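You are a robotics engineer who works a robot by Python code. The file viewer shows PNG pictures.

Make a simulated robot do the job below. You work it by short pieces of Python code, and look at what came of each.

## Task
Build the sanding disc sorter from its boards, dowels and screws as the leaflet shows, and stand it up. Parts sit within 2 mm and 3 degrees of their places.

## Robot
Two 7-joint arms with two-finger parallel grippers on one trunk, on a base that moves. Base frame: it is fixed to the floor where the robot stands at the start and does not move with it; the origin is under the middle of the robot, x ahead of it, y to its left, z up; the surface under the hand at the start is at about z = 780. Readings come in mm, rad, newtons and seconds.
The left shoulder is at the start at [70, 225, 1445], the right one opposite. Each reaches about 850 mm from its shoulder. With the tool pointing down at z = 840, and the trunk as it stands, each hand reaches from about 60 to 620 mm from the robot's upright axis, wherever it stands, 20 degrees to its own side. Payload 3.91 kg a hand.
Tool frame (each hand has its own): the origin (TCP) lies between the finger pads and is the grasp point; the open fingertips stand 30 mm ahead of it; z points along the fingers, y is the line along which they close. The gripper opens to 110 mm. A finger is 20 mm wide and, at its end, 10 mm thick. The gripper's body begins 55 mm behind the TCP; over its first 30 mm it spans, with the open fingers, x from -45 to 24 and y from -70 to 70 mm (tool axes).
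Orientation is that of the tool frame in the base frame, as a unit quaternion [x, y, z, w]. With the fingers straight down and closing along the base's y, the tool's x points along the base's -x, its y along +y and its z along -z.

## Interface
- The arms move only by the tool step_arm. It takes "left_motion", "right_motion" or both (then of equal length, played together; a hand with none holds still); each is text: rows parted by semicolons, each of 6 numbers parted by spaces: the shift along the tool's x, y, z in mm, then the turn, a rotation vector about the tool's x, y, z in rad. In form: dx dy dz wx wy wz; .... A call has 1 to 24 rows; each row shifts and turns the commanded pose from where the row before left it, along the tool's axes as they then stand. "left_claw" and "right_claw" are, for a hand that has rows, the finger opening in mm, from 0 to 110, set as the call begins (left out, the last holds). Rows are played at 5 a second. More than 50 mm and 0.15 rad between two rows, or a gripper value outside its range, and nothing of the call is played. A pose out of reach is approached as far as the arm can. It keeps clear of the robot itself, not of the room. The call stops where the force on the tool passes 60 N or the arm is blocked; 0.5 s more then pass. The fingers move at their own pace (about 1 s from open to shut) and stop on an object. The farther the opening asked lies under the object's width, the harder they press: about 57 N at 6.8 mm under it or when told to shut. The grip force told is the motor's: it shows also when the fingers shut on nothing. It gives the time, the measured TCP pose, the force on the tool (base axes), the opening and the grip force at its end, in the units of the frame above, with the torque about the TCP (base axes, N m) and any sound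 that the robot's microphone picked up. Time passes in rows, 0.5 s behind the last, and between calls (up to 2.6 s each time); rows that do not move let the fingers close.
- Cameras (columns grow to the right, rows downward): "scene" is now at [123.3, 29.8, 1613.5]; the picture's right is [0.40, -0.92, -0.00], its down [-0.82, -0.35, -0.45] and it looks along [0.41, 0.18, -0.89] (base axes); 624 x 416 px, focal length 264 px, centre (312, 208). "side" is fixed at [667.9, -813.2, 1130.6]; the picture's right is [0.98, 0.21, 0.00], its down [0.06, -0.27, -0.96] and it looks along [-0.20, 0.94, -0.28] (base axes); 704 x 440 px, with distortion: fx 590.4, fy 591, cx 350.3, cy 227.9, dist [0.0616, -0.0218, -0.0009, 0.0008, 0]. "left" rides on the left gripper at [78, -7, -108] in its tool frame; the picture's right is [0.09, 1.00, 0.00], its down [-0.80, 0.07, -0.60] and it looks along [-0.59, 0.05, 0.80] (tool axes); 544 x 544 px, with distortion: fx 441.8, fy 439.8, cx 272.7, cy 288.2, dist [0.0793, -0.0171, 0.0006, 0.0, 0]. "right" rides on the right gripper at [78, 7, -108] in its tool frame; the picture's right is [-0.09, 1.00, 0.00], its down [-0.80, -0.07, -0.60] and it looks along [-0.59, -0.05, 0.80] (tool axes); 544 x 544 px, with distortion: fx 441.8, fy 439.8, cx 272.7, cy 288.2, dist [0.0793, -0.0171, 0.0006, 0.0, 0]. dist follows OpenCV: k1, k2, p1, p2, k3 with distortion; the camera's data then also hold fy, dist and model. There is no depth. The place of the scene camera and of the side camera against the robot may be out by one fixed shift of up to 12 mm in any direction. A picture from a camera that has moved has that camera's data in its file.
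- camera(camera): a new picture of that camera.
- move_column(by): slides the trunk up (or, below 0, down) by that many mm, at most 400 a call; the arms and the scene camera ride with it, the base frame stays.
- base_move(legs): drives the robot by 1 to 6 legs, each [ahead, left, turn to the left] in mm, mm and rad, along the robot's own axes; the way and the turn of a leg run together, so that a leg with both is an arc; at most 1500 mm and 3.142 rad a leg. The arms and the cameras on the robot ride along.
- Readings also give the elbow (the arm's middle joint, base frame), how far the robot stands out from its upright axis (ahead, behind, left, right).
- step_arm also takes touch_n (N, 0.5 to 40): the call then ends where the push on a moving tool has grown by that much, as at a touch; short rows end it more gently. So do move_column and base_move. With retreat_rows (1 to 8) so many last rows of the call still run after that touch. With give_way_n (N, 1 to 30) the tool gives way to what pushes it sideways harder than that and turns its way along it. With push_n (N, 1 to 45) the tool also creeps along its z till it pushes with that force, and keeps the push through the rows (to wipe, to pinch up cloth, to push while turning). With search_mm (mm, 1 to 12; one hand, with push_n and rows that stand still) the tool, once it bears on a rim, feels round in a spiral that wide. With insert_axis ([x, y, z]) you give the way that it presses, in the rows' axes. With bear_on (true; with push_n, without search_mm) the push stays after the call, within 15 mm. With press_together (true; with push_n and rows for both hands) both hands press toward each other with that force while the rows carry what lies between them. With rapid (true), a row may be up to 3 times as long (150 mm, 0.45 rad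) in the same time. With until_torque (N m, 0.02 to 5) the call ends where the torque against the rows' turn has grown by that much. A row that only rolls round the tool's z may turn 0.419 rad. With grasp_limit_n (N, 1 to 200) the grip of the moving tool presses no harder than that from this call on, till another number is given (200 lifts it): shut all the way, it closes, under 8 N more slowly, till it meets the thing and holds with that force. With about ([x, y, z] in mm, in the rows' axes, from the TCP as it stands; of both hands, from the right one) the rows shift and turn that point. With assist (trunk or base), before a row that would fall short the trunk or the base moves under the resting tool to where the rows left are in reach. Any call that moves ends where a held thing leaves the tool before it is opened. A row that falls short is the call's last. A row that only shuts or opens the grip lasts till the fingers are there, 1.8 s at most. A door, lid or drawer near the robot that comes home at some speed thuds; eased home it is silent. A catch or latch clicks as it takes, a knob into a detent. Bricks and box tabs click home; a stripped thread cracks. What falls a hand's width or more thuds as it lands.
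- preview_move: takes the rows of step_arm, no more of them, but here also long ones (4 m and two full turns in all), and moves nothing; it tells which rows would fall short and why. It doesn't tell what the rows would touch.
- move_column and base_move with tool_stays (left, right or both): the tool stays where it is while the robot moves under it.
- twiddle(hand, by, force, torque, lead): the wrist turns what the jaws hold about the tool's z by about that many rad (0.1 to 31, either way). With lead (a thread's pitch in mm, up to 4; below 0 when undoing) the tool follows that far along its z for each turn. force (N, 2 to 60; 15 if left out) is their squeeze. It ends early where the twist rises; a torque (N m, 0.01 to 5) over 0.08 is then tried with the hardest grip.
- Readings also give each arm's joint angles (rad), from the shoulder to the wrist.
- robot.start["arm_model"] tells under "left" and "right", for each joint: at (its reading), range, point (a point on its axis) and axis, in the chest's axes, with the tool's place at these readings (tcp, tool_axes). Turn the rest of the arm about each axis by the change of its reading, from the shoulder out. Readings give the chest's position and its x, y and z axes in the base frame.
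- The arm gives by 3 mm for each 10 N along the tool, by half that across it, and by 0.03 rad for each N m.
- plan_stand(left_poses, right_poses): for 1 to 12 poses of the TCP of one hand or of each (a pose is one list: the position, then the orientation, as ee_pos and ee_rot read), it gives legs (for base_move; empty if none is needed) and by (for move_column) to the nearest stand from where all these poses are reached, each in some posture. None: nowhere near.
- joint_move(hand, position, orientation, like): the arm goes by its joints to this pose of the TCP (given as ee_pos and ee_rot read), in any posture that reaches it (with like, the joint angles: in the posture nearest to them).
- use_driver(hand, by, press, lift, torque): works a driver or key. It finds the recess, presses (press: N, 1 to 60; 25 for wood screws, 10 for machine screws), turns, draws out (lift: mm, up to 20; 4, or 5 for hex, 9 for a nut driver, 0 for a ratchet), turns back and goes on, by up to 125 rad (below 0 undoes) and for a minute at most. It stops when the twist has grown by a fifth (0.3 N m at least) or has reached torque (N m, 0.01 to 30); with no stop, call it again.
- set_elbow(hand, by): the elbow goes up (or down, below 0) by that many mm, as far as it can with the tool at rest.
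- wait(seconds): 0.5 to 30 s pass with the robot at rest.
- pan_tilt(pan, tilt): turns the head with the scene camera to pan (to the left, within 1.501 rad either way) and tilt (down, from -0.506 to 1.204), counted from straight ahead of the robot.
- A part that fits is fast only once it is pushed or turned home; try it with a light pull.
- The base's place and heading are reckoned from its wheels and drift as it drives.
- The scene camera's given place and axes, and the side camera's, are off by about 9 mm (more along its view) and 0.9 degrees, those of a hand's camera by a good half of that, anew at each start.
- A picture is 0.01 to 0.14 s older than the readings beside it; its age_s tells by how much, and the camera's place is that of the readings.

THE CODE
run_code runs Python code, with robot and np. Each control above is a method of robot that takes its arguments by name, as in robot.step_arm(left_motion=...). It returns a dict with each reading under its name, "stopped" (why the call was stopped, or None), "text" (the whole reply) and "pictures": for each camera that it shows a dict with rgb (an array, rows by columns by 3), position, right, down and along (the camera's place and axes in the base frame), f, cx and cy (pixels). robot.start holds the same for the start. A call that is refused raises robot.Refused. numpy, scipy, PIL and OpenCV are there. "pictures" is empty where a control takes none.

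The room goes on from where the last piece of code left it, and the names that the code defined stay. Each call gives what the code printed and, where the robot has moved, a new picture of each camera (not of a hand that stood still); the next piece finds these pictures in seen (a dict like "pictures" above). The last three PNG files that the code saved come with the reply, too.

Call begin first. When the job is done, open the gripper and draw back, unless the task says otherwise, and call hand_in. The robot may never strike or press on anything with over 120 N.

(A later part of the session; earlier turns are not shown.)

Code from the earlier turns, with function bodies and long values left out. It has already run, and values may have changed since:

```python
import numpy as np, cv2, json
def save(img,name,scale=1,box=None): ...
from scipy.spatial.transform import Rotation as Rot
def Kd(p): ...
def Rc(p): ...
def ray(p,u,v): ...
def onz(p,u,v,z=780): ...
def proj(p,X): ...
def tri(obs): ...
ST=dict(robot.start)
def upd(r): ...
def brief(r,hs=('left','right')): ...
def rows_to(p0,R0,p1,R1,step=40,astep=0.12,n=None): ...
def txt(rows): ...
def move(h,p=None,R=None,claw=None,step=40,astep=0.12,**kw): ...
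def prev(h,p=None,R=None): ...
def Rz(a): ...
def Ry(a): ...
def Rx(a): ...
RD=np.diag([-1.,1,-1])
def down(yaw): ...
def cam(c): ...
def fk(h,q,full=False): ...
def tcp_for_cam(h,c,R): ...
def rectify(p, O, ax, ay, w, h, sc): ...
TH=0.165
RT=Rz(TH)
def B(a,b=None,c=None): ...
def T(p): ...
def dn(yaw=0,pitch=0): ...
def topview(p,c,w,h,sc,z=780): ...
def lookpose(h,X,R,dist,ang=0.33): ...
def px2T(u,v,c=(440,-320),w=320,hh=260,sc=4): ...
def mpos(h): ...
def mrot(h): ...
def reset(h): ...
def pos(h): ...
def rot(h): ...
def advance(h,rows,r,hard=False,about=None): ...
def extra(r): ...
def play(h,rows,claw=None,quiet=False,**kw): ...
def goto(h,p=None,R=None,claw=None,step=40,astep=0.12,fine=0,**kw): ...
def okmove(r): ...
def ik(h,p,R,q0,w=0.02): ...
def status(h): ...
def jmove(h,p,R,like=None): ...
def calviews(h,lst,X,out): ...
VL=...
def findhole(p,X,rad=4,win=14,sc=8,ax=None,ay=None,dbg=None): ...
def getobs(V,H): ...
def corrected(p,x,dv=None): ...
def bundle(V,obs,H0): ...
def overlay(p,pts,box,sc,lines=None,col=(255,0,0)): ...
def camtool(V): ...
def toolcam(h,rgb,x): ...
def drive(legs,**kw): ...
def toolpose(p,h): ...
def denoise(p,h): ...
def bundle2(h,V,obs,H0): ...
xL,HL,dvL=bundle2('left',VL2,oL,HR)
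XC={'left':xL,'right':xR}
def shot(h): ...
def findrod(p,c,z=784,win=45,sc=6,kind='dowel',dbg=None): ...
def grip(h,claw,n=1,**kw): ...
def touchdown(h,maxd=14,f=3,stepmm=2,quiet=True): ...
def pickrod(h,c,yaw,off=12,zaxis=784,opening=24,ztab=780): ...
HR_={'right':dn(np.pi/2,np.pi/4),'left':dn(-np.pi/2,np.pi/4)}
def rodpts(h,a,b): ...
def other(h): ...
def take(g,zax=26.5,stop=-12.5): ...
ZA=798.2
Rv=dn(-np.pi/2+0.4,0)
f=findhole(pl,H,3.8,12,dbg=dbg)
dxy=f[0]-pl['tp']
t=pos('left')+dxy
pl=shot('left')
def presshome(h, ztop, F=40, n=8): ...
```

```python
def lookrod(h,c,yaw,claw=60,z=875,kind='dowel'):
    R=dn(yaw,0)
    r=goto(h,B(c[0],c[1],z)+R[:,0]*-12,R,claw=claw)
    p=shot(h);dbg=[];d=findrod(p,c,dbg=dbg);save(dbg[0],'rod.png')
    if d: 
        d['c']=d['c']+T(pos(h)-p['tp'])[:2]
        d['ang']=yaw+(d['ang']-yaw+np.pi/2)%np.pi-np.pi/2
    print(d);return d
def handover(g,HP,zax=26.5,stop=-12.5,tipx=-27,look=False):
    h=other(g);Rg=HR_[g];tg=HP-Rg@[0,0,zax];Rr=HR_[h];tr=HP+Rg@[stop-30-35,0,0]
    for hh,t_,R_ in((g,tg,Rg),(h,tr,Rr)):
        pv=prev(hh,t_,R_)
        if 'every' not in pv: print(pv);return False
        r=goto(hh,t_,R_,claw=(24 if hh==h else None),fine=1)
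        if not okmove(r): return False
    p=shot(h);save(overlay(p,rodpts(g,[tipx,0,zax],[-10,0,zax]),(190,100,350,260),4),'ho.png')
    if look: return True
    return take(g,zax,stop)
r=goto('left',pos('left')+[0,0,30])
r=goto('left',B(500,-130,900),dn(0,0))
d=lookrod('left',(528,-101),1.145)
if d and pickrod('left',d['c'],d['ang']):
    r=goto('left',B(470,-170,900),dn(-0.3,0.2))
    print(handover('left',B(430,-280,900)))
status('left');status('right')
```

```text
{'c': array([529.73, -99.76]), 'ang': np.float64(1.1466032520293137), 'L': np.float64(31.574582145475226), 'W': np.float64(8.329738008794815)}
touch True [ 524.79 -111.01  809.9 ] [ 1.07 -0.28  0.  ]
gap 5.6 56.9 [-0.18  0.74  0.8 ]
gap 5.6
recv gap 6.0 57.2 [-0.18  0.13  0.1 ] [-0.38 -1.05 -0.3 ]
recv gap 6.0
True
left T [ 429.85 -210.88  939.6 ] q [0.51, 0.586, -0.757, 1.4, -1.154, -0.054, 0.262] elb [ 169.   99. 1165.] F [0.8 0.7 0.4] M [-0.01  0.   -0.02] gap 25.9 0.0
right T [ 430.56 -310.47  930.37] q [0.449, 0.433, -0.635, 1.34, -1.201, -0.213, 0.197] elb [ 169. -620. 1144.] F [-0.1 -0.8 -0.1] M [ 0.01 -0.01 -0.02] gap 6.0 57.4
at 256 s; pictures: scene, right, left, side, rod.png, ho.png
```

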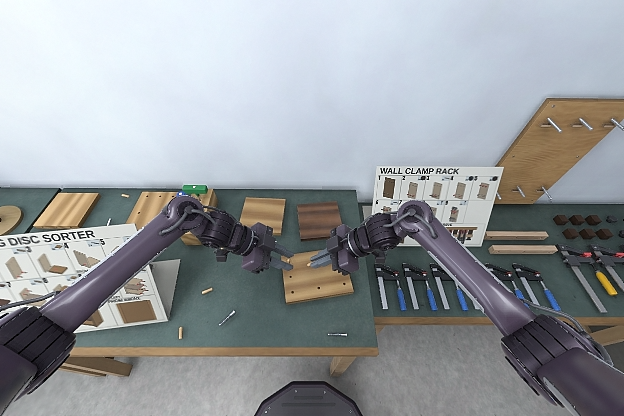

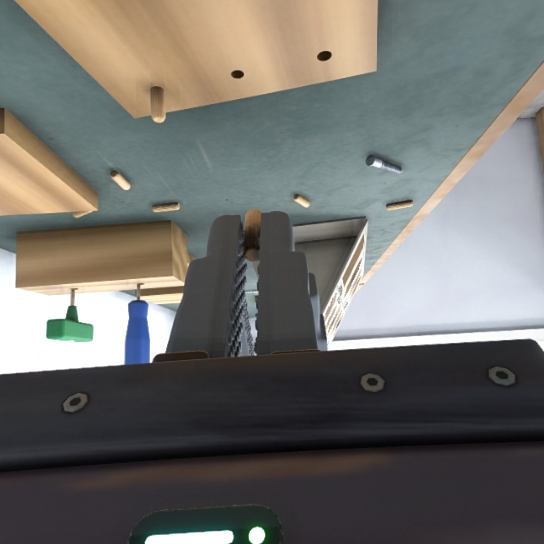

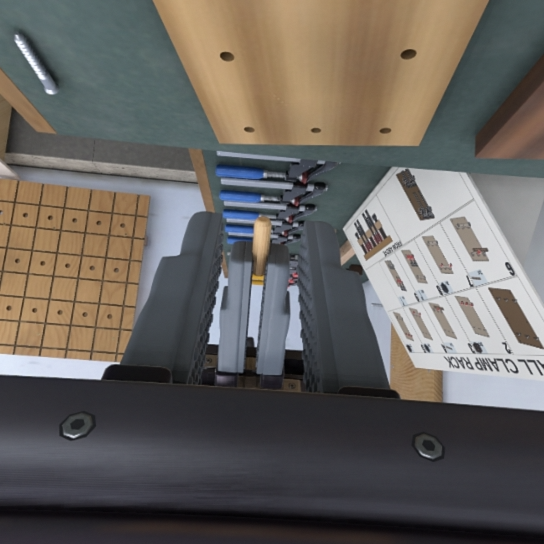

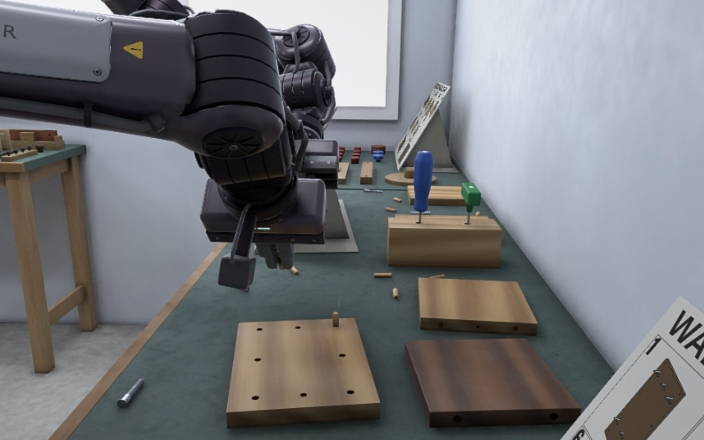

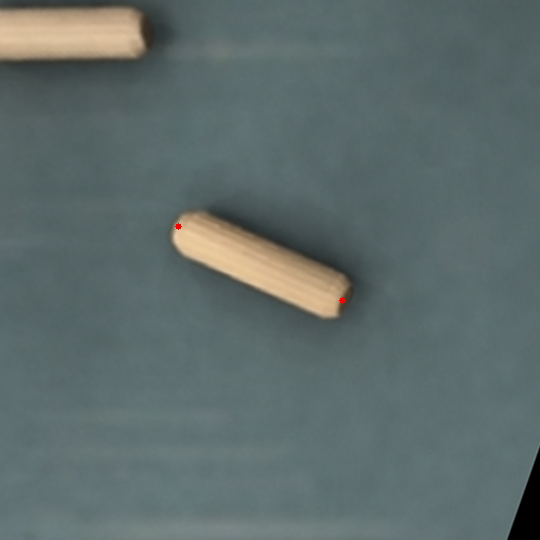

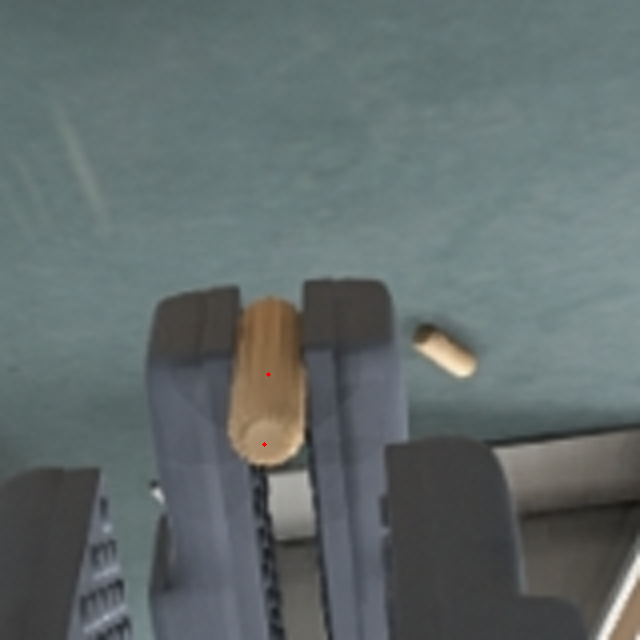

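```python
def aimhole(h,H,R,L=45.5,rad=3.8,above=35):
    H=np.array(H,float)
    r=goto(h,H+[0,0,L+above],R,fine=1)
    if not okmove(r): return None
    p=shot(h);dbg=[];f=findhole(p,H,rad,13,dbg=dbg)
    if f is None: save(dbg[0] if dbg else p,'hole.png');print('no hole');return None
    d=f[0]-p['tp'];d[2]=0;print('hole',T(f[0]),'r %.2f'%f[1],'shift',T(d)[:2])
    t=pos(h)+d;t[2]=H[2]+L+2;return t
def insert(h,H,R,L=45.5,depth=12,F=28):
    t=aimhole(h,H,R,L)
    if t is None: return False
    z0=H[2]+L
    r=goto(h,t,None,step=12)
    r=touchdown(h,9,3,1.0);print('touch depth %.1f'%(z0-mpos(h)[2]))
    r=play(h,[[0]*6]*6,push_n=14);dep=z0-mpos(h)[2];print('14 N depth %.1f'%dep,T(r[h+'_contact_force']))
    if dep<3.5:
        r=play(h,[[0]*6]*5,push_n=15,search_mm=3);dep=z0-mpos(h)[2];print('search depth %.1f'%dep)
        if dep<3.5: return False
    r=play(h,[[0]*6]*7,push_n=F);dep=z0-mpos(h)[2];print('%d N depth %.1f'%(F,dep),T(r[h+'_contact_force']))
    r=grip(h,18,3)
    r=goto(h,np.r_[t[:2],H[2]+30+32],R,step=20)
    r=grip(h,0,3)
    presshome(h,H[2]+30-depth+2,F=36,n=6)
    return True
r=goto('left',B(450,-90,950),dn(-0.8,0.3))
H=HL[2].copy();H[2]=ZA
insert('right',H+B(1.5,-1,0),dn(1.2,0));status('right')
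```

```text
hole [ 391.32 -230.17  798.2 ] r 3.83 shift [1.45 1.15]
touch depth 1.5
14 N depth 6.5 [-3.3  -2.19 12.4 ]
28 N depth 11.5 [-6.46 -3.49 27.4 ]
top at touch 816.5, under load 815.5, after 817.2 [-7.92 -4.97 36.4 ]
right T [ 389.66 -235.55  876.5 ] q [0.606, -0.016, -0.913, 1.054, -1.347, -1.103, 0.946] elb [ 213. -484. 1148.] F [-0.6 -0.   0. ] M [-0.01 -0.02  0.01] gap 0.0 43.9
at 279 s; pictures: scene, right, left, side
```

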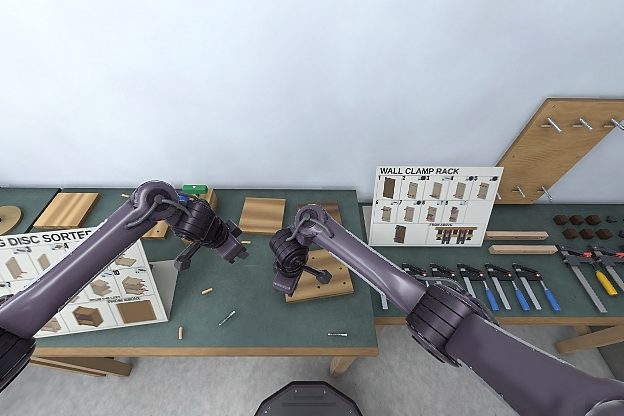

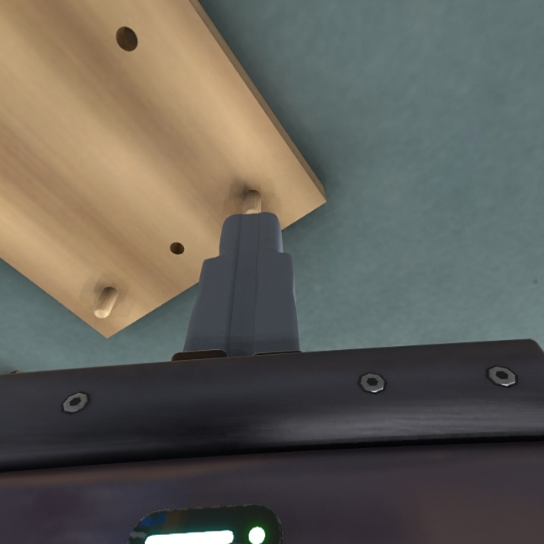

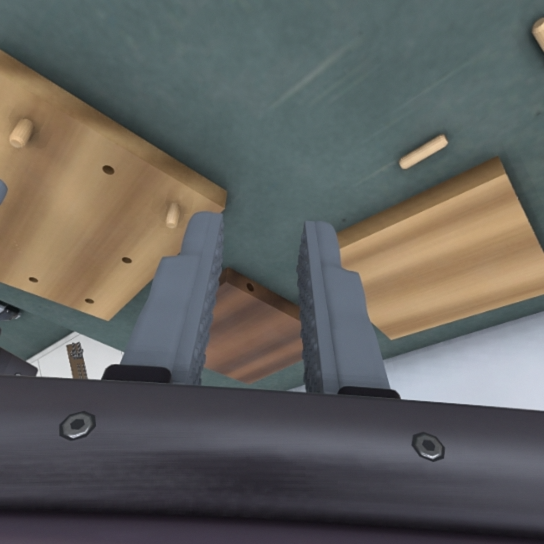

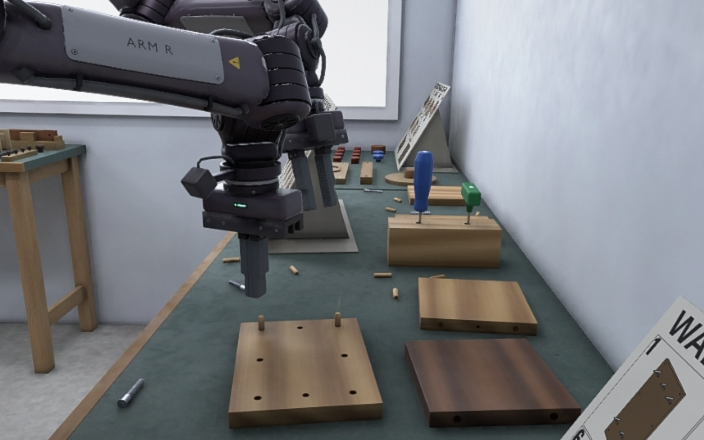

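```python
sd0=robot.start['pictures']['side']
for uv in [(73,430),(47,182),(58,300)]:
    r_=ray(sd0,*uv);o=sd0['position'];t_=-(o[:2]@r_[:2])/(r_[:2]@r_[:2]);print(uv,o+t_*r_)
r=goto('right',B(400,-400,940),dn(1.2,0.1))
r=goto('left',B(560,-90,960),dn(0,0.25),claw=100);status('left')
pl=shot('left');save(topview(pl,(660,-130),400,320,3.5,798),'a.png')
def P7(p,R): return [float(x) for x in p]+[float(x) for x in Rot.from_matrix(R).as_quat()]
def RP(h,th): return Rz(TH)@Ry(-th)@Rz(-np.pi/2 if h=='left' else np.pi/2)@RD
for th in (0,-0.15):
  print(robot.plan_stand(left_poses=[P7(B(680,-20,812),RP('left',th))],right_poses=[P7(B(680,-190,812),RP('right',th))])['text'])
```

```text
(73, 430) [-10.64  -8.98 484.13]
(47, 182) [  0.42   0.35 933.89]
(58, 300) [ -6.75  -5.64 733.15]
left T [559.8 -90.3 960.3] q [0.738, 0.412, -0.642, 1.164, -1.274, -0.948, 1.682] elb [ 230.   53. 1189.] F [ 0.6  0.3 -0.9] M [ 0.   -0.04 -0.02] gap 100.2 0.0
legs: [[150.0, 150.0, 0.0]]
by: -300.0
legs: [[225.0, 225.0, 0.0]]
by: -200.0
at 283 s; pictures: scene, right, left, side, a.png
```

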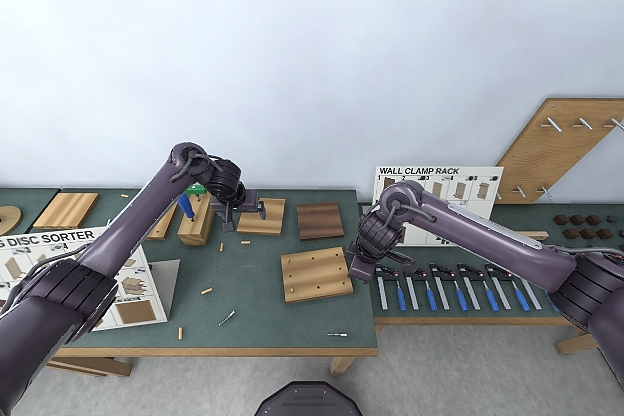

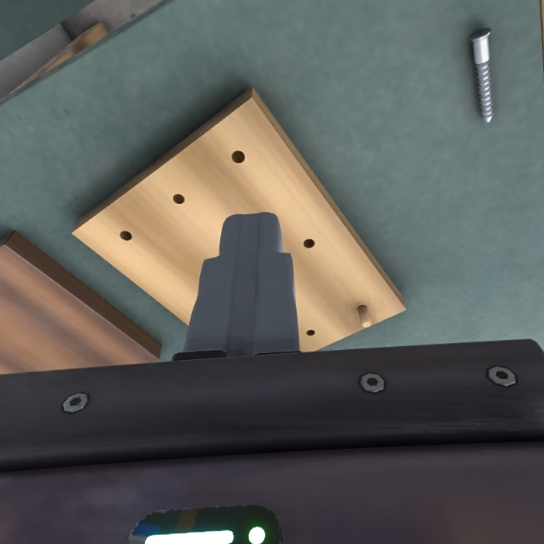

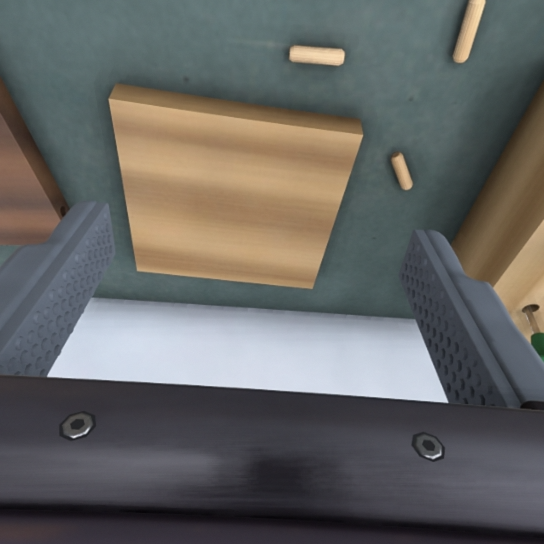

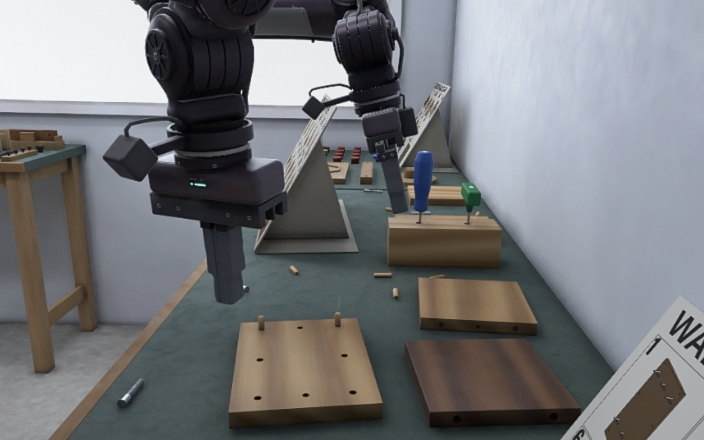

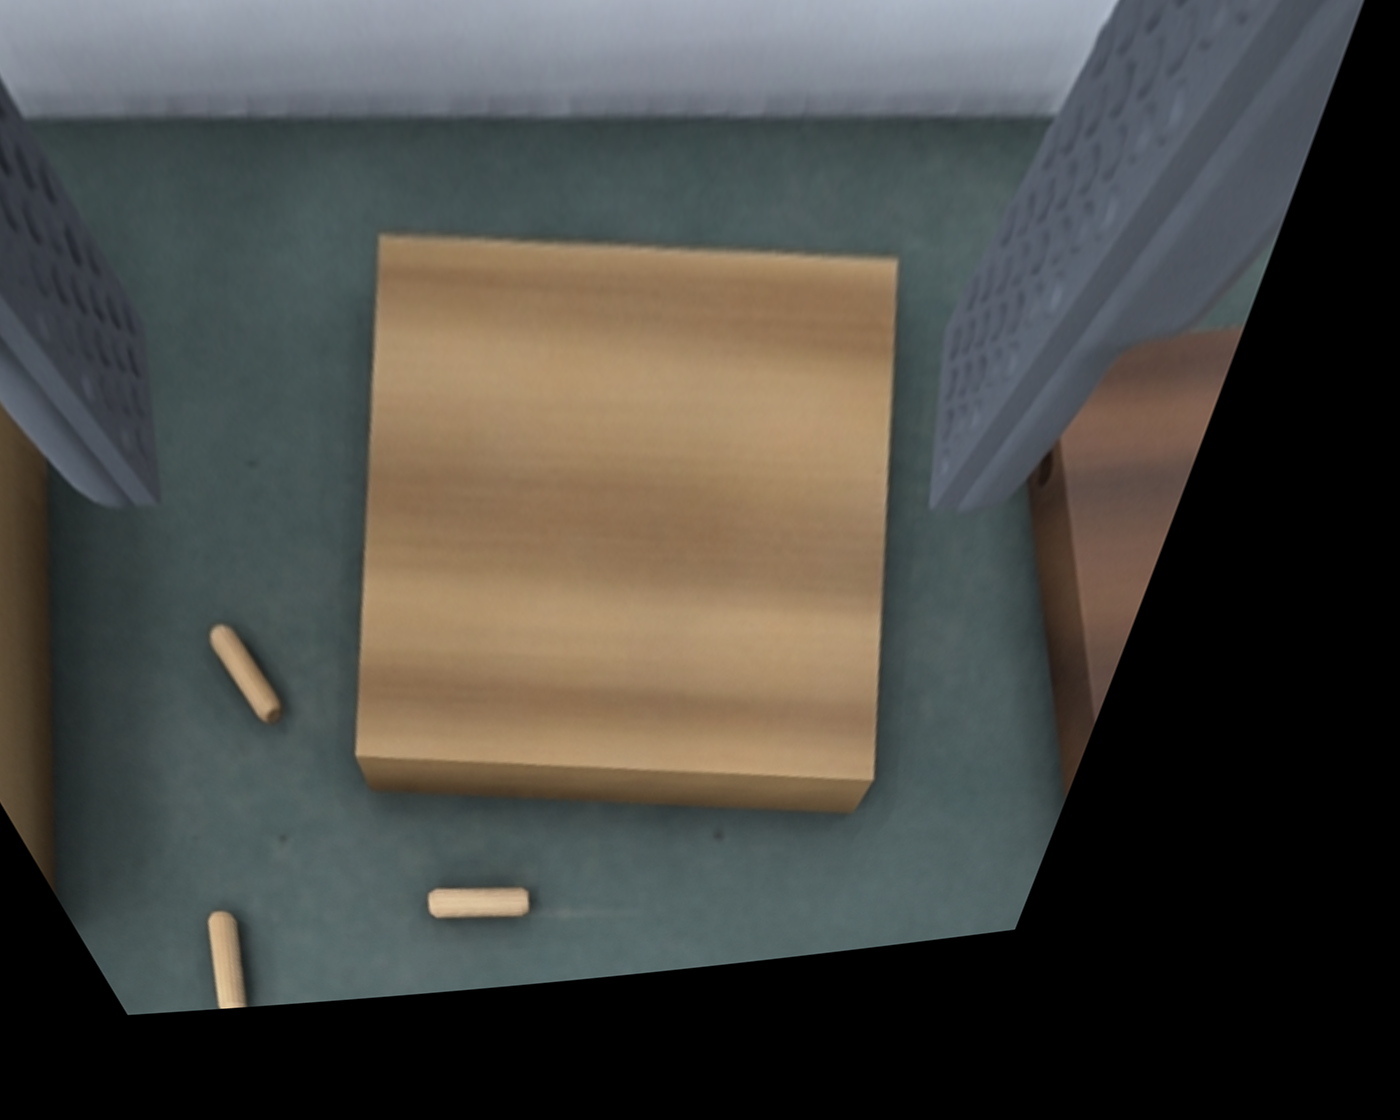

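```python
save(np.hstack([topview(pl,(680,80),200,260,3,870)]),'a.png')
s=cam('scene')
print('nb leaflet',T(onz(s,368,246,780)),T(onz(s,483,246,780)),T(onz(s,376,167,1046)),T(onz(s,503,166,1046)))
p0=robot.start['pictures']['left'];p0=corrected(p0,XC['left']);p1=corrected(VL[0],XC['left'])
print('blue',T(tri([(sd0,424,152),(robot.start['pictures']['scene'],320,155)])[0]),'green',T(tri([(sd0,470,185),(robot.start['pictures']['scene'],324,149)])[0]))
def quad(a,b,c,d,n=22):
    a,b,c,d=[np.array(x,float) for x in(a,b,c,d)];u=np.linspace(0,1,n)
    return np.array([(a*(1-i)+b*i)*(1-j)+(d*(1-i)+c*i)*j for i in u for j in u])
OBS={'leaf':quad((408,558,1047),(461,130,1047),(318,112,780),(262,553,780)),
     'nleaf':quad((715,-490,1047),(715,-920,1047),(560,-920,780),(560,-490,780)),
     'blue':np.array([(608+15*np.cos(a),100+15*np.sin(a),z) for z in np.arange(880,976,15) for a in np.arange(0,6.2,0.8)]),
     'green':np.array([(705+i,100+j,z) for i in(-12,12) for j in np.arange(-40,41,10) for z in(885,915)]),
     'block':np.array([(i,j,862) for i in np.arange(565,756,19) for j in(60,100,140)])}
def segd(P,a,b):
    d=b-a;t=np.clip((P-a)@d/(d@d),0,1);return np.linalg.norm(P-a-t[:,None]*d,axis=1).min()
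def links(h,q=None,off=(0,0,0)):
    q=ST[h+'_joint angles'] if q is None else q
    p,R,pts=fk(h,q,True);pts=[T(x)+off for x in pts];p=T(p)+off;R=RT.T@R
    return [('upper',pts[1],pts[3],52),('fore',pts[3],pts[4],50),('wrist',pts[4],pts[5],55),('neck',pts[5],p-R[:,2]*100,48),('body',p+R@[-10,-45,-75],p+R@[-10,45,-75],36),('cam',p+R@[40,0,-125],p+R@[80,0,-118],26)]
def clear(h,q=None,off=(0,0,0),show=True):
    out=[]
    for nm,a,b,rad in links(h,q,np.array(off,float)):
        for k,P_ in OBS.items(): out.append((round(segd(P_,a,b)-rad),nm,k))
        out.append((round(812-max(a[0],b[0])-rad),nm,'wall'))
        if max(a[0],b[0])+rad>218: out.append((round(min(a[2],b[2])-rad-780),nm,'table'))
    out.sort()
    if show: print(h,'clear',out[:3])
    return out[0]
r=upd(robot.move_column(by=60));reset('left');reset('right')
r=goto('left',B(400,-170,980),dn(0,0.2),claw=24)
r=goto('right',B(380,-450,980),dn(1.0,0.1),claw=24)
for h in('left','right'):
    status(h)
    for off in((0,90,0),(0,181,0),(100,181,0),(188,181,0)): clear(h,off=off)
```

```text
nb leaflet [ 564.58 -469.42  780.  ] [ 566.14 -862.78  780.  ] [ 671.1  -461.49 1046.  ] [ 676.74 -828.56 1046.  ]
blue [611.17 105.56 975.37] green [689.91 107.94 915.43]
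left T [ 400.45 -170.08  980.8 ] q [0.393, 0.41, -0.689, 1.634, -1.454, -1.133, 2.119] elb [ 154.   52. 1190.] F [-0.  -0.1 -0.4] M [0.04 0.01 0.01] gap 24.1 0.1
left clear [(142, 'body', 'leaf'), (179, 'wrist', 'leaf'), (181, 'neck', 'leaf')]
left clear [(64, 'body', 'leaf'), (102, 'neck', 'leaf'), (133, 'wrist', 'leaf')]
left clear [(46, 'body', 'leaf'), (78, 'neck', 'leaf'), (106, 'body', 'blue')]
left clear [(61, 'body', 'blue'), (92, 'neck', 'blue'), (101, 'cam', 'leaf')]
right T [ 380.32 -450.37  980.25] q [0.801, 0.789, -1.25, 1.714, -1.26, -0.524, 1.297] elb [ 201. -702. 1293.] F [ 0.   0.  -0.4] M [-0.01  0.01  0.  ] gap 24.1 0.0
right clear [(241, 'body', 'table'), (248, 'body', 'nleaf'), (252, 'neck', 'table')]
right clear [(241, 'body', 'table'), (252, 'neck', 'table'), (285, 'cam', 'table')]
right clear [(229, 'body', 'nleaf'), (241, 'body', 'table'), (252, 'neck', 'table')]
right clear [(171, 'body', 'wall'), (180, 'wrist', 'wall'), (185, 'fore', 'wall')]
at 287 s; pictures: scene, right, left, side, a.png
```

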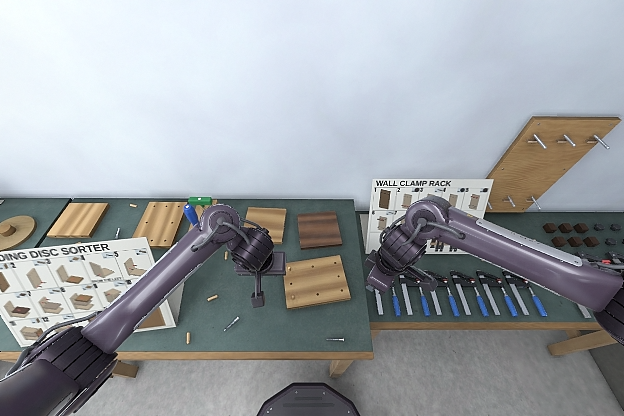

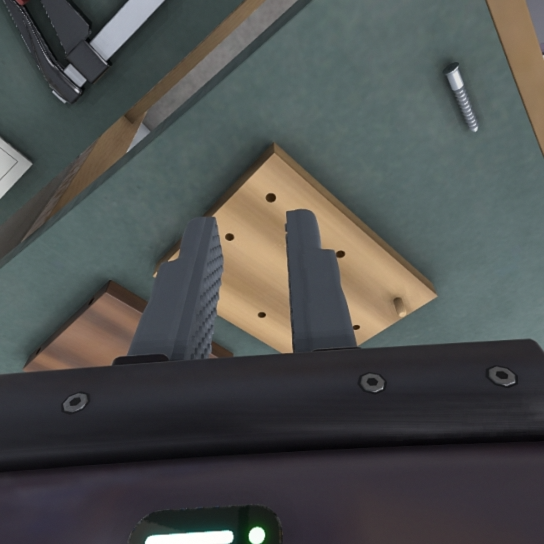

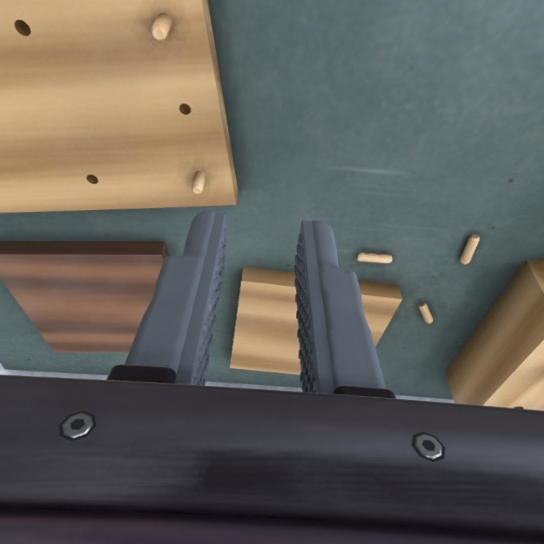

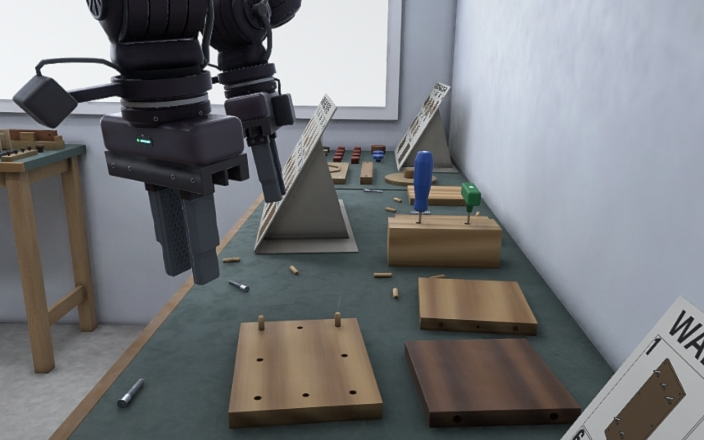

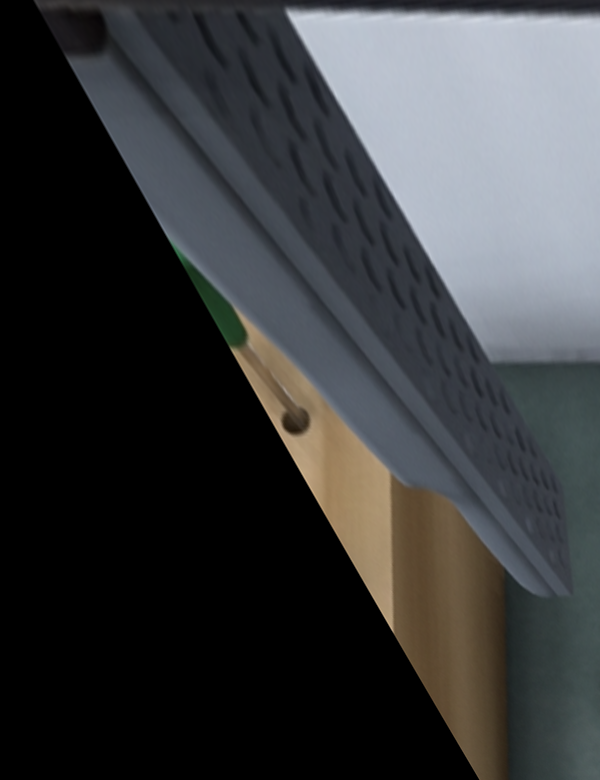

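```python
OBS['nleaf']=quad((680,-465,1047),(690,-880,1047),(562,-880,780),(562,-468,780))
r=goto('left',B(400,-210,1000),dn(0,0.25))
r=drive([[0,181,0]])
r=drive([[178,0,0]],touch_n=15)
for h in('left','right'): status(h);clear(h)
print(ST['stands out'])
```

```text
base [-42.24 -97.18] hd 0.002 []
base [ 135.2  -100.67] hd -0.003 []
left T [ 574.18  -31.74 1000.4 ] q [0.592, 0.412, -0.96, 1.653, -1.47, -1.058, 2.381] elb [ 371.  229. 1217.] F [ 0.5  0.3 -0.4] M [0.   0.01 0.02] gap 24.1 0.0
left clear [(100, 'body', 'blue'), (122, 'body', 'leaf'), (128, 'fore', 'leaf')]
right T [ 554.48 -269.43  979.2 ] q [0.801, 0.787, -1.25, 1.714, -1.258, -0.524, 1.295] elb [ 371. -524. 1293.] F [-0.2  0.  -0.2] M [-0.04 -0.02  0.05] gap 24.1 0.0
right clear [(157, 'body', 'nleaf'), (183, 'neck', 'nleaf'), (184, 'body', 'wall')]
[492.0, 265.0, 407.0, 501.0]
at 294 s; pictures: scene, right, left, side
```

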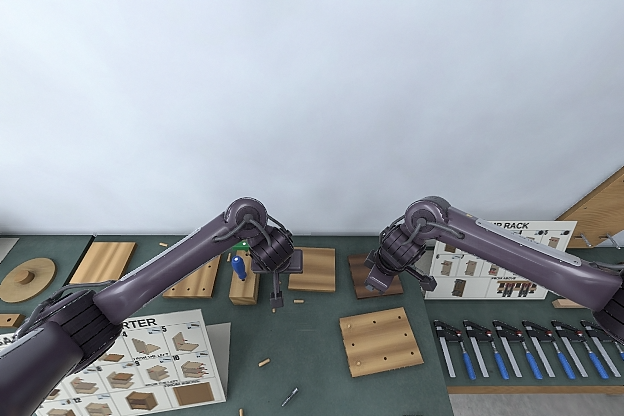

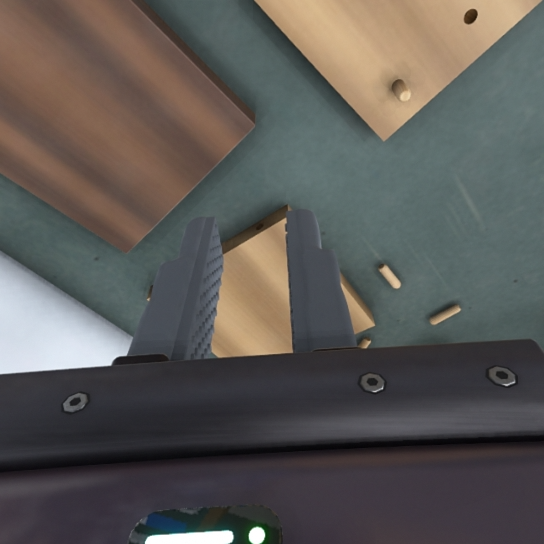

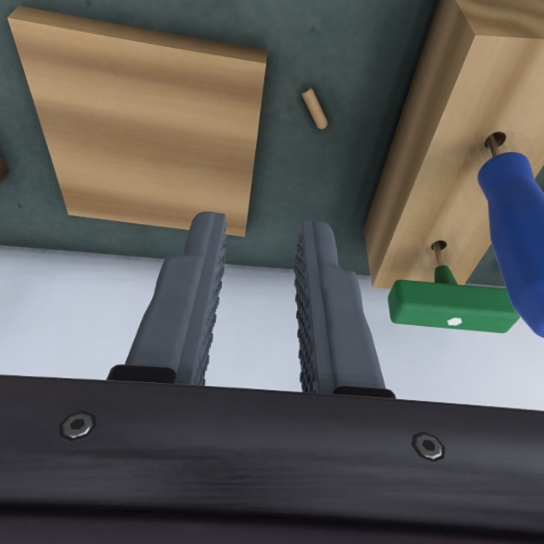

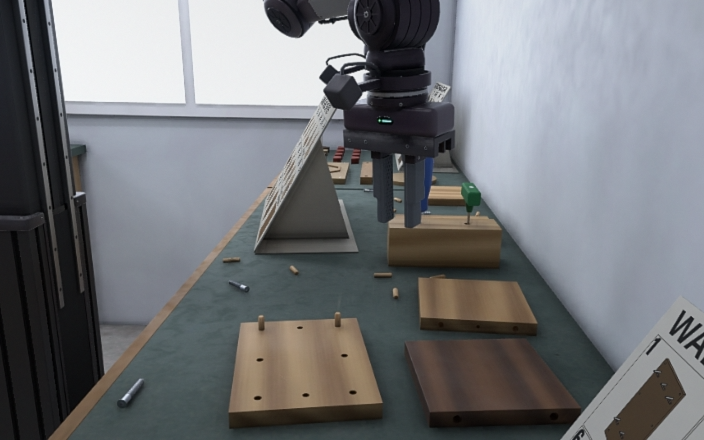

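```python
from scipy.ndimage import map_coordinates
from scipy.optimize import minimize
def fitrect(p,c,yaw,w,l,z,rng=8,arng=0.06,dbg=True,name='rect.png'):
    """top face, table frame: centre c, yaw, w along its e1, l along its e2"""
    sc=4;S=int(np.hypot(w,l)+2*rng+16)
    im=topview(p,c,S,S,sc,z);f=im.astype(np.float32);g=np.log(cv2.GaussianBlur(f[...,0],(0,0),1.6)+25)
    ok=cv2.erode((im.sum(2)>0).astype(np.uint8),np.ones((13,13),np.uint8)).astype(np.float32)
    wood=((f[...,0]-f[...,2])>12).astype(np.float32)
    us=np.linspace(-.46,.46,30);pts=[];ns=[]
    for n_,a_ in(((1,0),(0,1)),((-1,0),(0,1)),((0,1),(1,0)),((0,-1),(1,0))):
        for u in us: pts.append((np.array(n_)*.5+np.array(a_)*u)*[w,l]);ns.append(n_)
    pts=np.array(pts);ns=np.array(ns,float)
    def pix(Q): return [(S/2-Q[:,0])*sc-.5,(S/2-Q[:,1])*sc-.5]
    def score(x):
        R=Rz(yaw+x[2]/100)[:2,:2];Q=pts@R.T+x[:2];N=ns@R.T
        a=map_coordinates(g,pix(Q-N*.6),order=1);b=map_coordinates(g,pix(Q+N*.6),order=1)
        m=map_coordinates(ok,pix(Q),order=0)*map_coordinates(wood,pix(Q-N*1.5),order=0)
        return -(np.sqrt(np.clip(a-b,0,None)+.01)*m).sum()
    best=min(((score(np.array([i,j,k])),i,j,k) for i in np.arange(-rng,rng+.1,1) for j in np.arange(-rng,rng+.1,1) for k in np.arange(-arng*100,arng*100+.1,1.)))
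    x=minimize(score,best[1:],method='Nelder-Mead',options=dict(initial_simplex=np.array(best[1:])+np.vstack([np.zeros(3),np.eye(3)*.5]),xatol=.02)).x
    if dbg:
        R=Rz(yaw+x[2]/100)[:2,:2];Q=pts@R.T+x[:2];yy,xx=pix(Q)
        for a,b in zip(xx,yy): cv2.circle(im,(int(round(a)),int(round(b))),1,(255,0,0),-1)
        save(im,name,0.7)
    return np.array(c[:2])+x[:2],yaw+x[2]/100
pl=shot('left')
c1,y1=fitrect(pl,(675,-109),-0.048,149,149,798);print(c1,y1)
def presspose(h,c,yaw,th,gap=3,half=74.5,off=15,camout=True,zc=789):
    """TCP pose; the finger sides face the board's edge. the fingertip middle is 7 mm under the board's mid-plane"""
    sgn=1 if h=='left' else -1
    Rb=Rz(TH+yaw);R=Rb@Ry(-th)@Rz(-sgn*np.pi/2*(1 if camout else -1))@RD
    tip=B(c[0],c[1],zc)+Rb@[off,sgn*(half+10.5+gap),0]
    return tip-R[:,2]*25.5,R
for dz in (0,-60,-100,-140):
  for h,co,q0 in(('left',False,[0.8,0,-0.2,0.8,-0.3,-1.2,2.0]),('right',True,[0.8,0,-0.2,0.8,-0.3,-1.2,-1.0])):
    t,R=presspose(h,c1,y1,-0.13,camout=co)
    q,e,ea=ik(h,t-[0,0,dz],R,q0);print(dz,h,T(t),q,round(e,1),round(ea,3),clear(h,q,(0,0,dz),False))
```

```text
[ 671.8  -113.12] -0.0472476717552446
0 left [694.24 -26.09 814.28] [ 0.78 -0.21 -0.17  0.12 -0.   -0.97  1.79] 20.0 0.075 (34, 'neck', 'green')
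0 right [ 685.93 -201.89  814.28] [ 0.77 -0.17 -0.13  0.12 -0.   -0.99 -1.31] 12.2 0.046 (47, 'body', 'wall')
-60 left [694.24 -26.09 814.28] [ 0.75 -0.17 -0.23  0.34 -0.19 -1.22  1.98] 0.0 0.0 (27, 'body', 'wall')
-60 right [ 685.93 -201.89  814.28] [ 0.63 -0.1  -0.21  0.55 -0.3  -1.3  -1.01] 0.0 0.0 (35, 'body', 'wall')
-100 left [694.24 -26.09 814.28] [ 0.62 -0.14 -0.22  0.68 -0.29 -1.43  2.06] 0.0 0.0 (27, 'body', 'wall')
-100 right [ 685.93 -201.89  814.28] [ 0.55 -0.1  -0.17  0.8  -0.36 -1.47 -0.98] 0.0 0.0 (35, 'body', 'wall')
-140 left [694.24 -26.09 814.28] [ 0.56 -0.15 -0.18  0.87 -0.31 -1.58  2.07] 0.0 0.0 (20, 'fore', 'leaf')
-140 right [ 685.93 -201.89  814.28] [ 0.5  -0.11 -0.12  0.97 -0.37 -1.61 -0.99] 0.0 0.0 (35, 'body', 'wall')
at 294 s; pictures: rect.png
```

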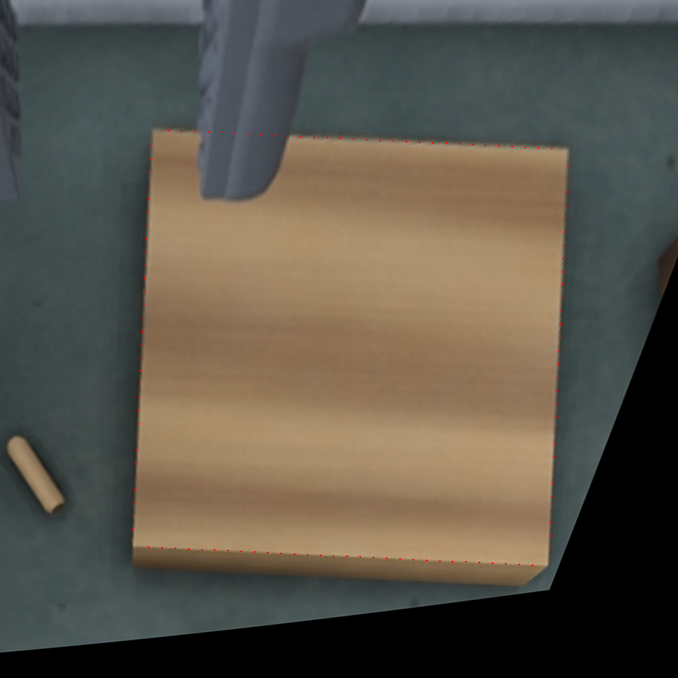

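```python
def column(by,**kw):
    r=upd(robot.move_column(by=by,**kw));reset('left');reset('right')
    if extra(r):print(extra(r))
    return r
def safego(h,p,R,claw=None,seg=60,minc=12,**kw):
    p0,R0=pos(h),rot(h);p=np.array(p,float);rv=Rot.from_matrix(R0.T@R).as_rotvec()
    n=int(max(1,np.ceil(np.linalg.norm(p-p0)/seg),np.ceil(np.linalg.norm(rv)/0.35)))
    for i in range(1,n+1):
        pi_,Ri=p0+(p-p0)*i/n,R0@Rot.from_rotvec(rv*i/n).as_matrix()
        q,e,ea=ik(h,pi_,Ri,ST[h+'_joint angles']);c=clear(h,q,show=False)
        if c[0]<minc and c[2]!='table': print('would come near',c,T(pi_));return False
        r=goto(h,pi_,Ri,claw,**kw)
        if not okmove(r): return False
        c=clear(h,show=False)
        if c[0]<minc and c[2]!='table': print('near',c);return False
    return True
tL,RLp=presspose('left',c1,y1,-0.13,camout=False);tR,RRp=presspose('right',c1,y1,-0.13)
t0=B(590,-40,980);q,e,ea=ik('left',t0,dn(np.pi/2,0),[0.3,-0.1,-0.1,1.4,-0.2,-1.6,1.8]);print(q,e,clear('left',q))
print(prev('left',t0,dn(np.pi/2,0)))
t1=B(590,-300,980);q1,e,ea=ik('right',t1,dn(np.pi/2,0),[0.3,0,-0.1,1.4,-0.2,-1.6,-1.2]);print(q1,e)
r=jmove('right',t1,dn(np.pi/2,0),q1);status('right')
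r=jmove('left',t0,dn(np.pi/2,0),q);status('left');clear('left')
```

```text
left clear [(101, 'fore', 'leaf'), (107, 'body', 'blue'), (120, 'neck', 'blue')]
[ 0.11 -0.06 -0.38  1.56 -0.1  -1.68  2.05] 0.007602835342732989 (101, 'fore', 'leaf')
left hand would fall short: row 5, 6, 7, 8, 9, 10, 11, 12, 13, 14 (row 5: joint 5, 7 at its end (1 is at the shoulder); short by 1.0 mm and 0.052 rad; another posture of the arm reaches the last pose; with assist the robot looks for a place from which the rows are in reach)
[ 0.02 -0.03  0.01  1.68 -0.27 -1.7  -1.31] 0.009345555789871998
right T [ 589.6  -299.61  980.7 ] q [0.012, -0.037, 0.023, 1.686, -0.323, -1.702, -1.274] elb [ 232. -313. 1149.] F [-0.  -0.7 -0.4] M [-0.   -0.01 -0.01] gap 24.1 0.0
left T [588.88 -41.49 980.7 ] q [0.11, -0.047, -0.407, 1.567, 0.009, -1.684, 1.972] elb [ 257.  104. 1148.] F [0.  0.  0.2] M [ 0.   -0.03  0.  ] gap 24.1 0.0
left clear [(104, 'fore', 'leaf'), (109, 'body', 'blue'), (122, 'neck', 'blue')]
at 300 s; pictures: scene, right, left, side
```

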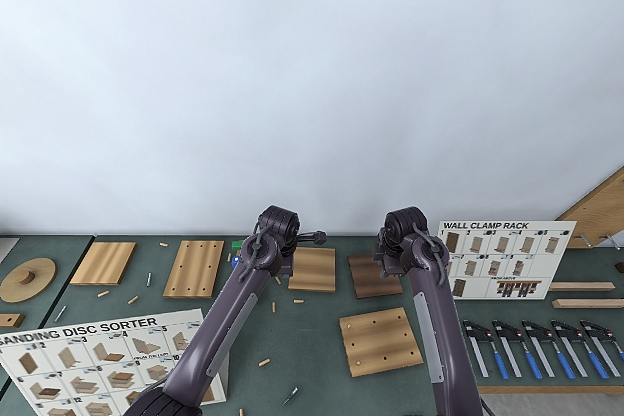

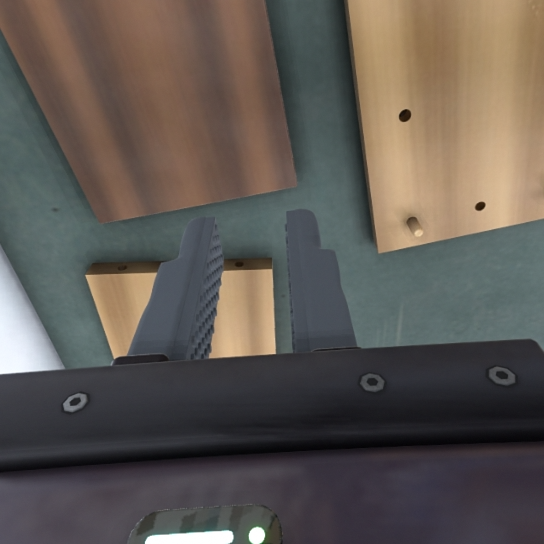

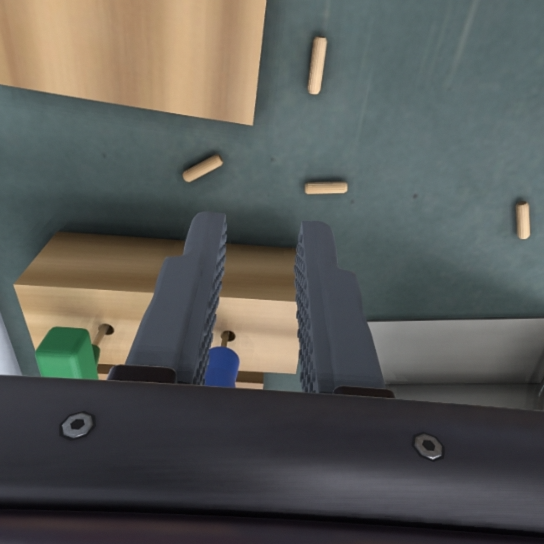

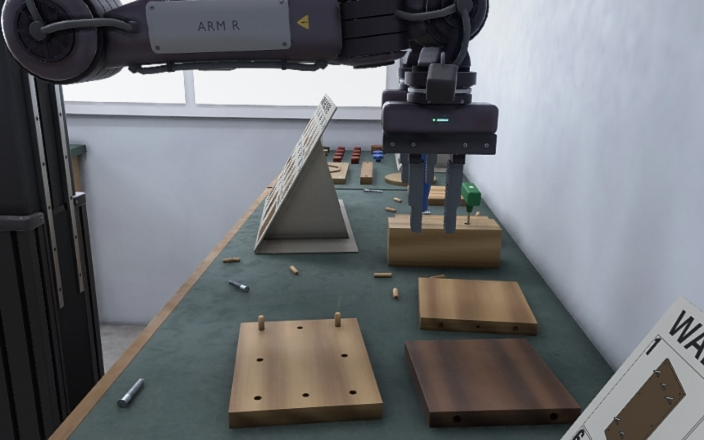

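```python
print(safego('left',tL+[0,0,110],RLp));print(safego('right',tR+[0,0,110],RRp))
for h in('left','right'): clear(h,off=(0,0,-70))
r=column(-70)
for h in('left','right'): status(h);clear(h)
print(prev('left',tL,RLp),prev('right',tR,RRp))
```

```text
True
True
left clear [(28, 'body', 'wall'), (40, 'wrist', 'wall'), (41, 'body', 'green')]
right clear [(39, 'body', 'wall'), (50, 'wrist', 'wall'), (57, 'neck', 'wall')]
left T [696.36 -24.92 853.8 ] q [0.574, -0.164, -0.215, 0.771, -0.077, -1.487, 1.869] elb [ 385.   75. 1140.] F [ 0.2  0.2 -0.5] M [ 0.01 -0.04  0.01] gap 24.1 0.1
left clear [(28, 'body', 'wall'), (40, 'wrist', 'wall'), (42, 'body', 'green')]
right T [ 686.23 -201.45  854.6 ] q [0.494, -0.12, -0.164, 0.902, -0.136, -1.527, -1.185] elb [ 366. -284. 1123.] F [-0.1  0.9  0.3] M [0.   0.01 0.  ] gap 24.1 0.2
right clear [(38, 'body', 'wall'), (50, 'wrist', 'wall'), (57, 'neck', 'wall')]
every row is in reach every row is in reach
at 307 s; pictures: scene, right, left, side
```

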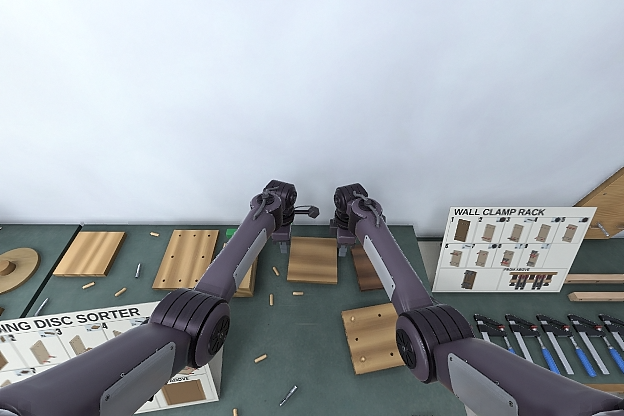

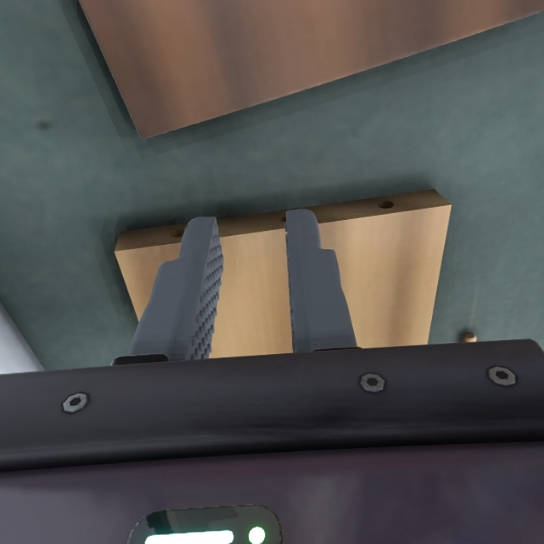

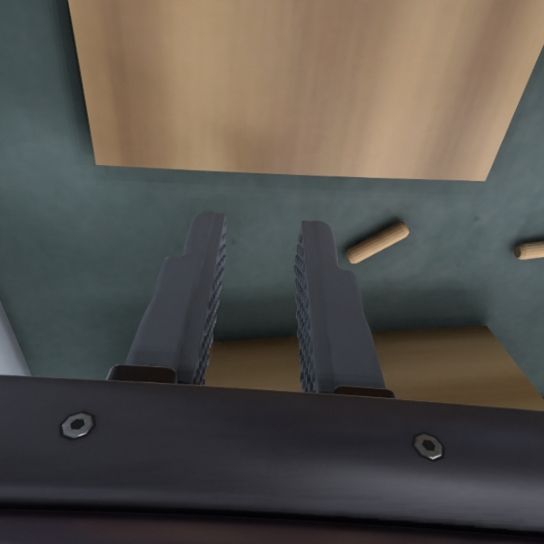

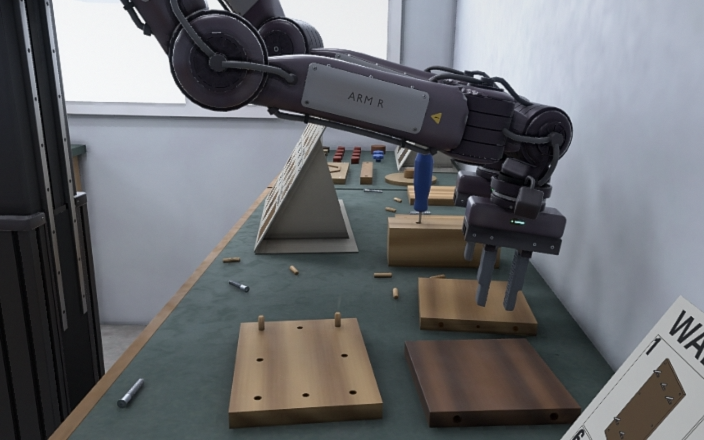

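```python
def two(d=(0,0,0),w=(0,0,0),M=None,n=None,F=25,step=15,astep=0.08,hold=0,**kw):
    d=np.array(d,float);w=np.array(w,float)
    if n is None:n=int(max(1,np.ceil(np.linalg.norm(d)/step),np.ceil(np.linalg.norm(w)/astep)))
    a={}
    for h in('left','right'):
        R=rot(h);rows=[]
        for i in range(n):
            rows.append(np.r_[R.T@d/n,R.T@w/n]);R=Rot.from_rotvec(w/n).as_matrix()@R
        a[h+'_motion']=txt(rows+[np.zeros(6)]*hold)
    if M is None: M=(pos('left')+pos('right'))/2
    a['about']=[float(x) for x in rot('right').T@(np.array(M)-pos('right'))]
    if F: a.update(push_n=F,press_together=True)
    r=upd(robot.step_arm(**a,**kw));reset('left');reset('right')
    if extra(r):print('  >>',extra(r))
    print('L',T(pos('left')),T(r['left_contact_force']).round(1),'R',T(pos('right')),T(r['right_contact_force']).round(1),'sep %.1f'%np.linalg.norm(pos('left')-pos('right')))
    return r
for h,t,R in(('left',tL,RLp),('right',tR,RRp)):
    r=goto(h,t+[0,0,22],R,fine=1);r=goto(h,t,R,step=6,touch_n=4);status(h)
r=two(n=8)
r=two(d=(0,0,25),step=6,hold=2)
```

```text
left T [694.07 -26.34 814.09] q [0.649, -0.182, -0.204, 0.534, -0.058, -1.328, 1.848] elb [ 400.   69. 1155.] F [ 0.3 -0.   0.6] M [ 0.    0.01 -0.02] gap 24.1 0.1
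right T [ 685.85 -201.93  813.96] q [0.552, -0.12, -0.173, 0.702, -0.126, -1.384, -1.183] elb [ 378. -282. 1131.] F [-0.7  0.3 -0.4] M [-0.01  0.01  0.02] gap 24.1 0.1
L [693.62 -31.05 814.1 ] [ 1.7 24.2  4.1] R [ 685.75 -197.01  814.5 ] [ -3.7 -25.5   2.8] sep 166.1
L [694. -30. 837.] [ 1.3 25.3 -1.3] R [ 685.69 -198.02  838.3 ] [ -0.7 -24.7  -1.6] sep 168.2
at 317 s; pictures: scene, right, left, side
```

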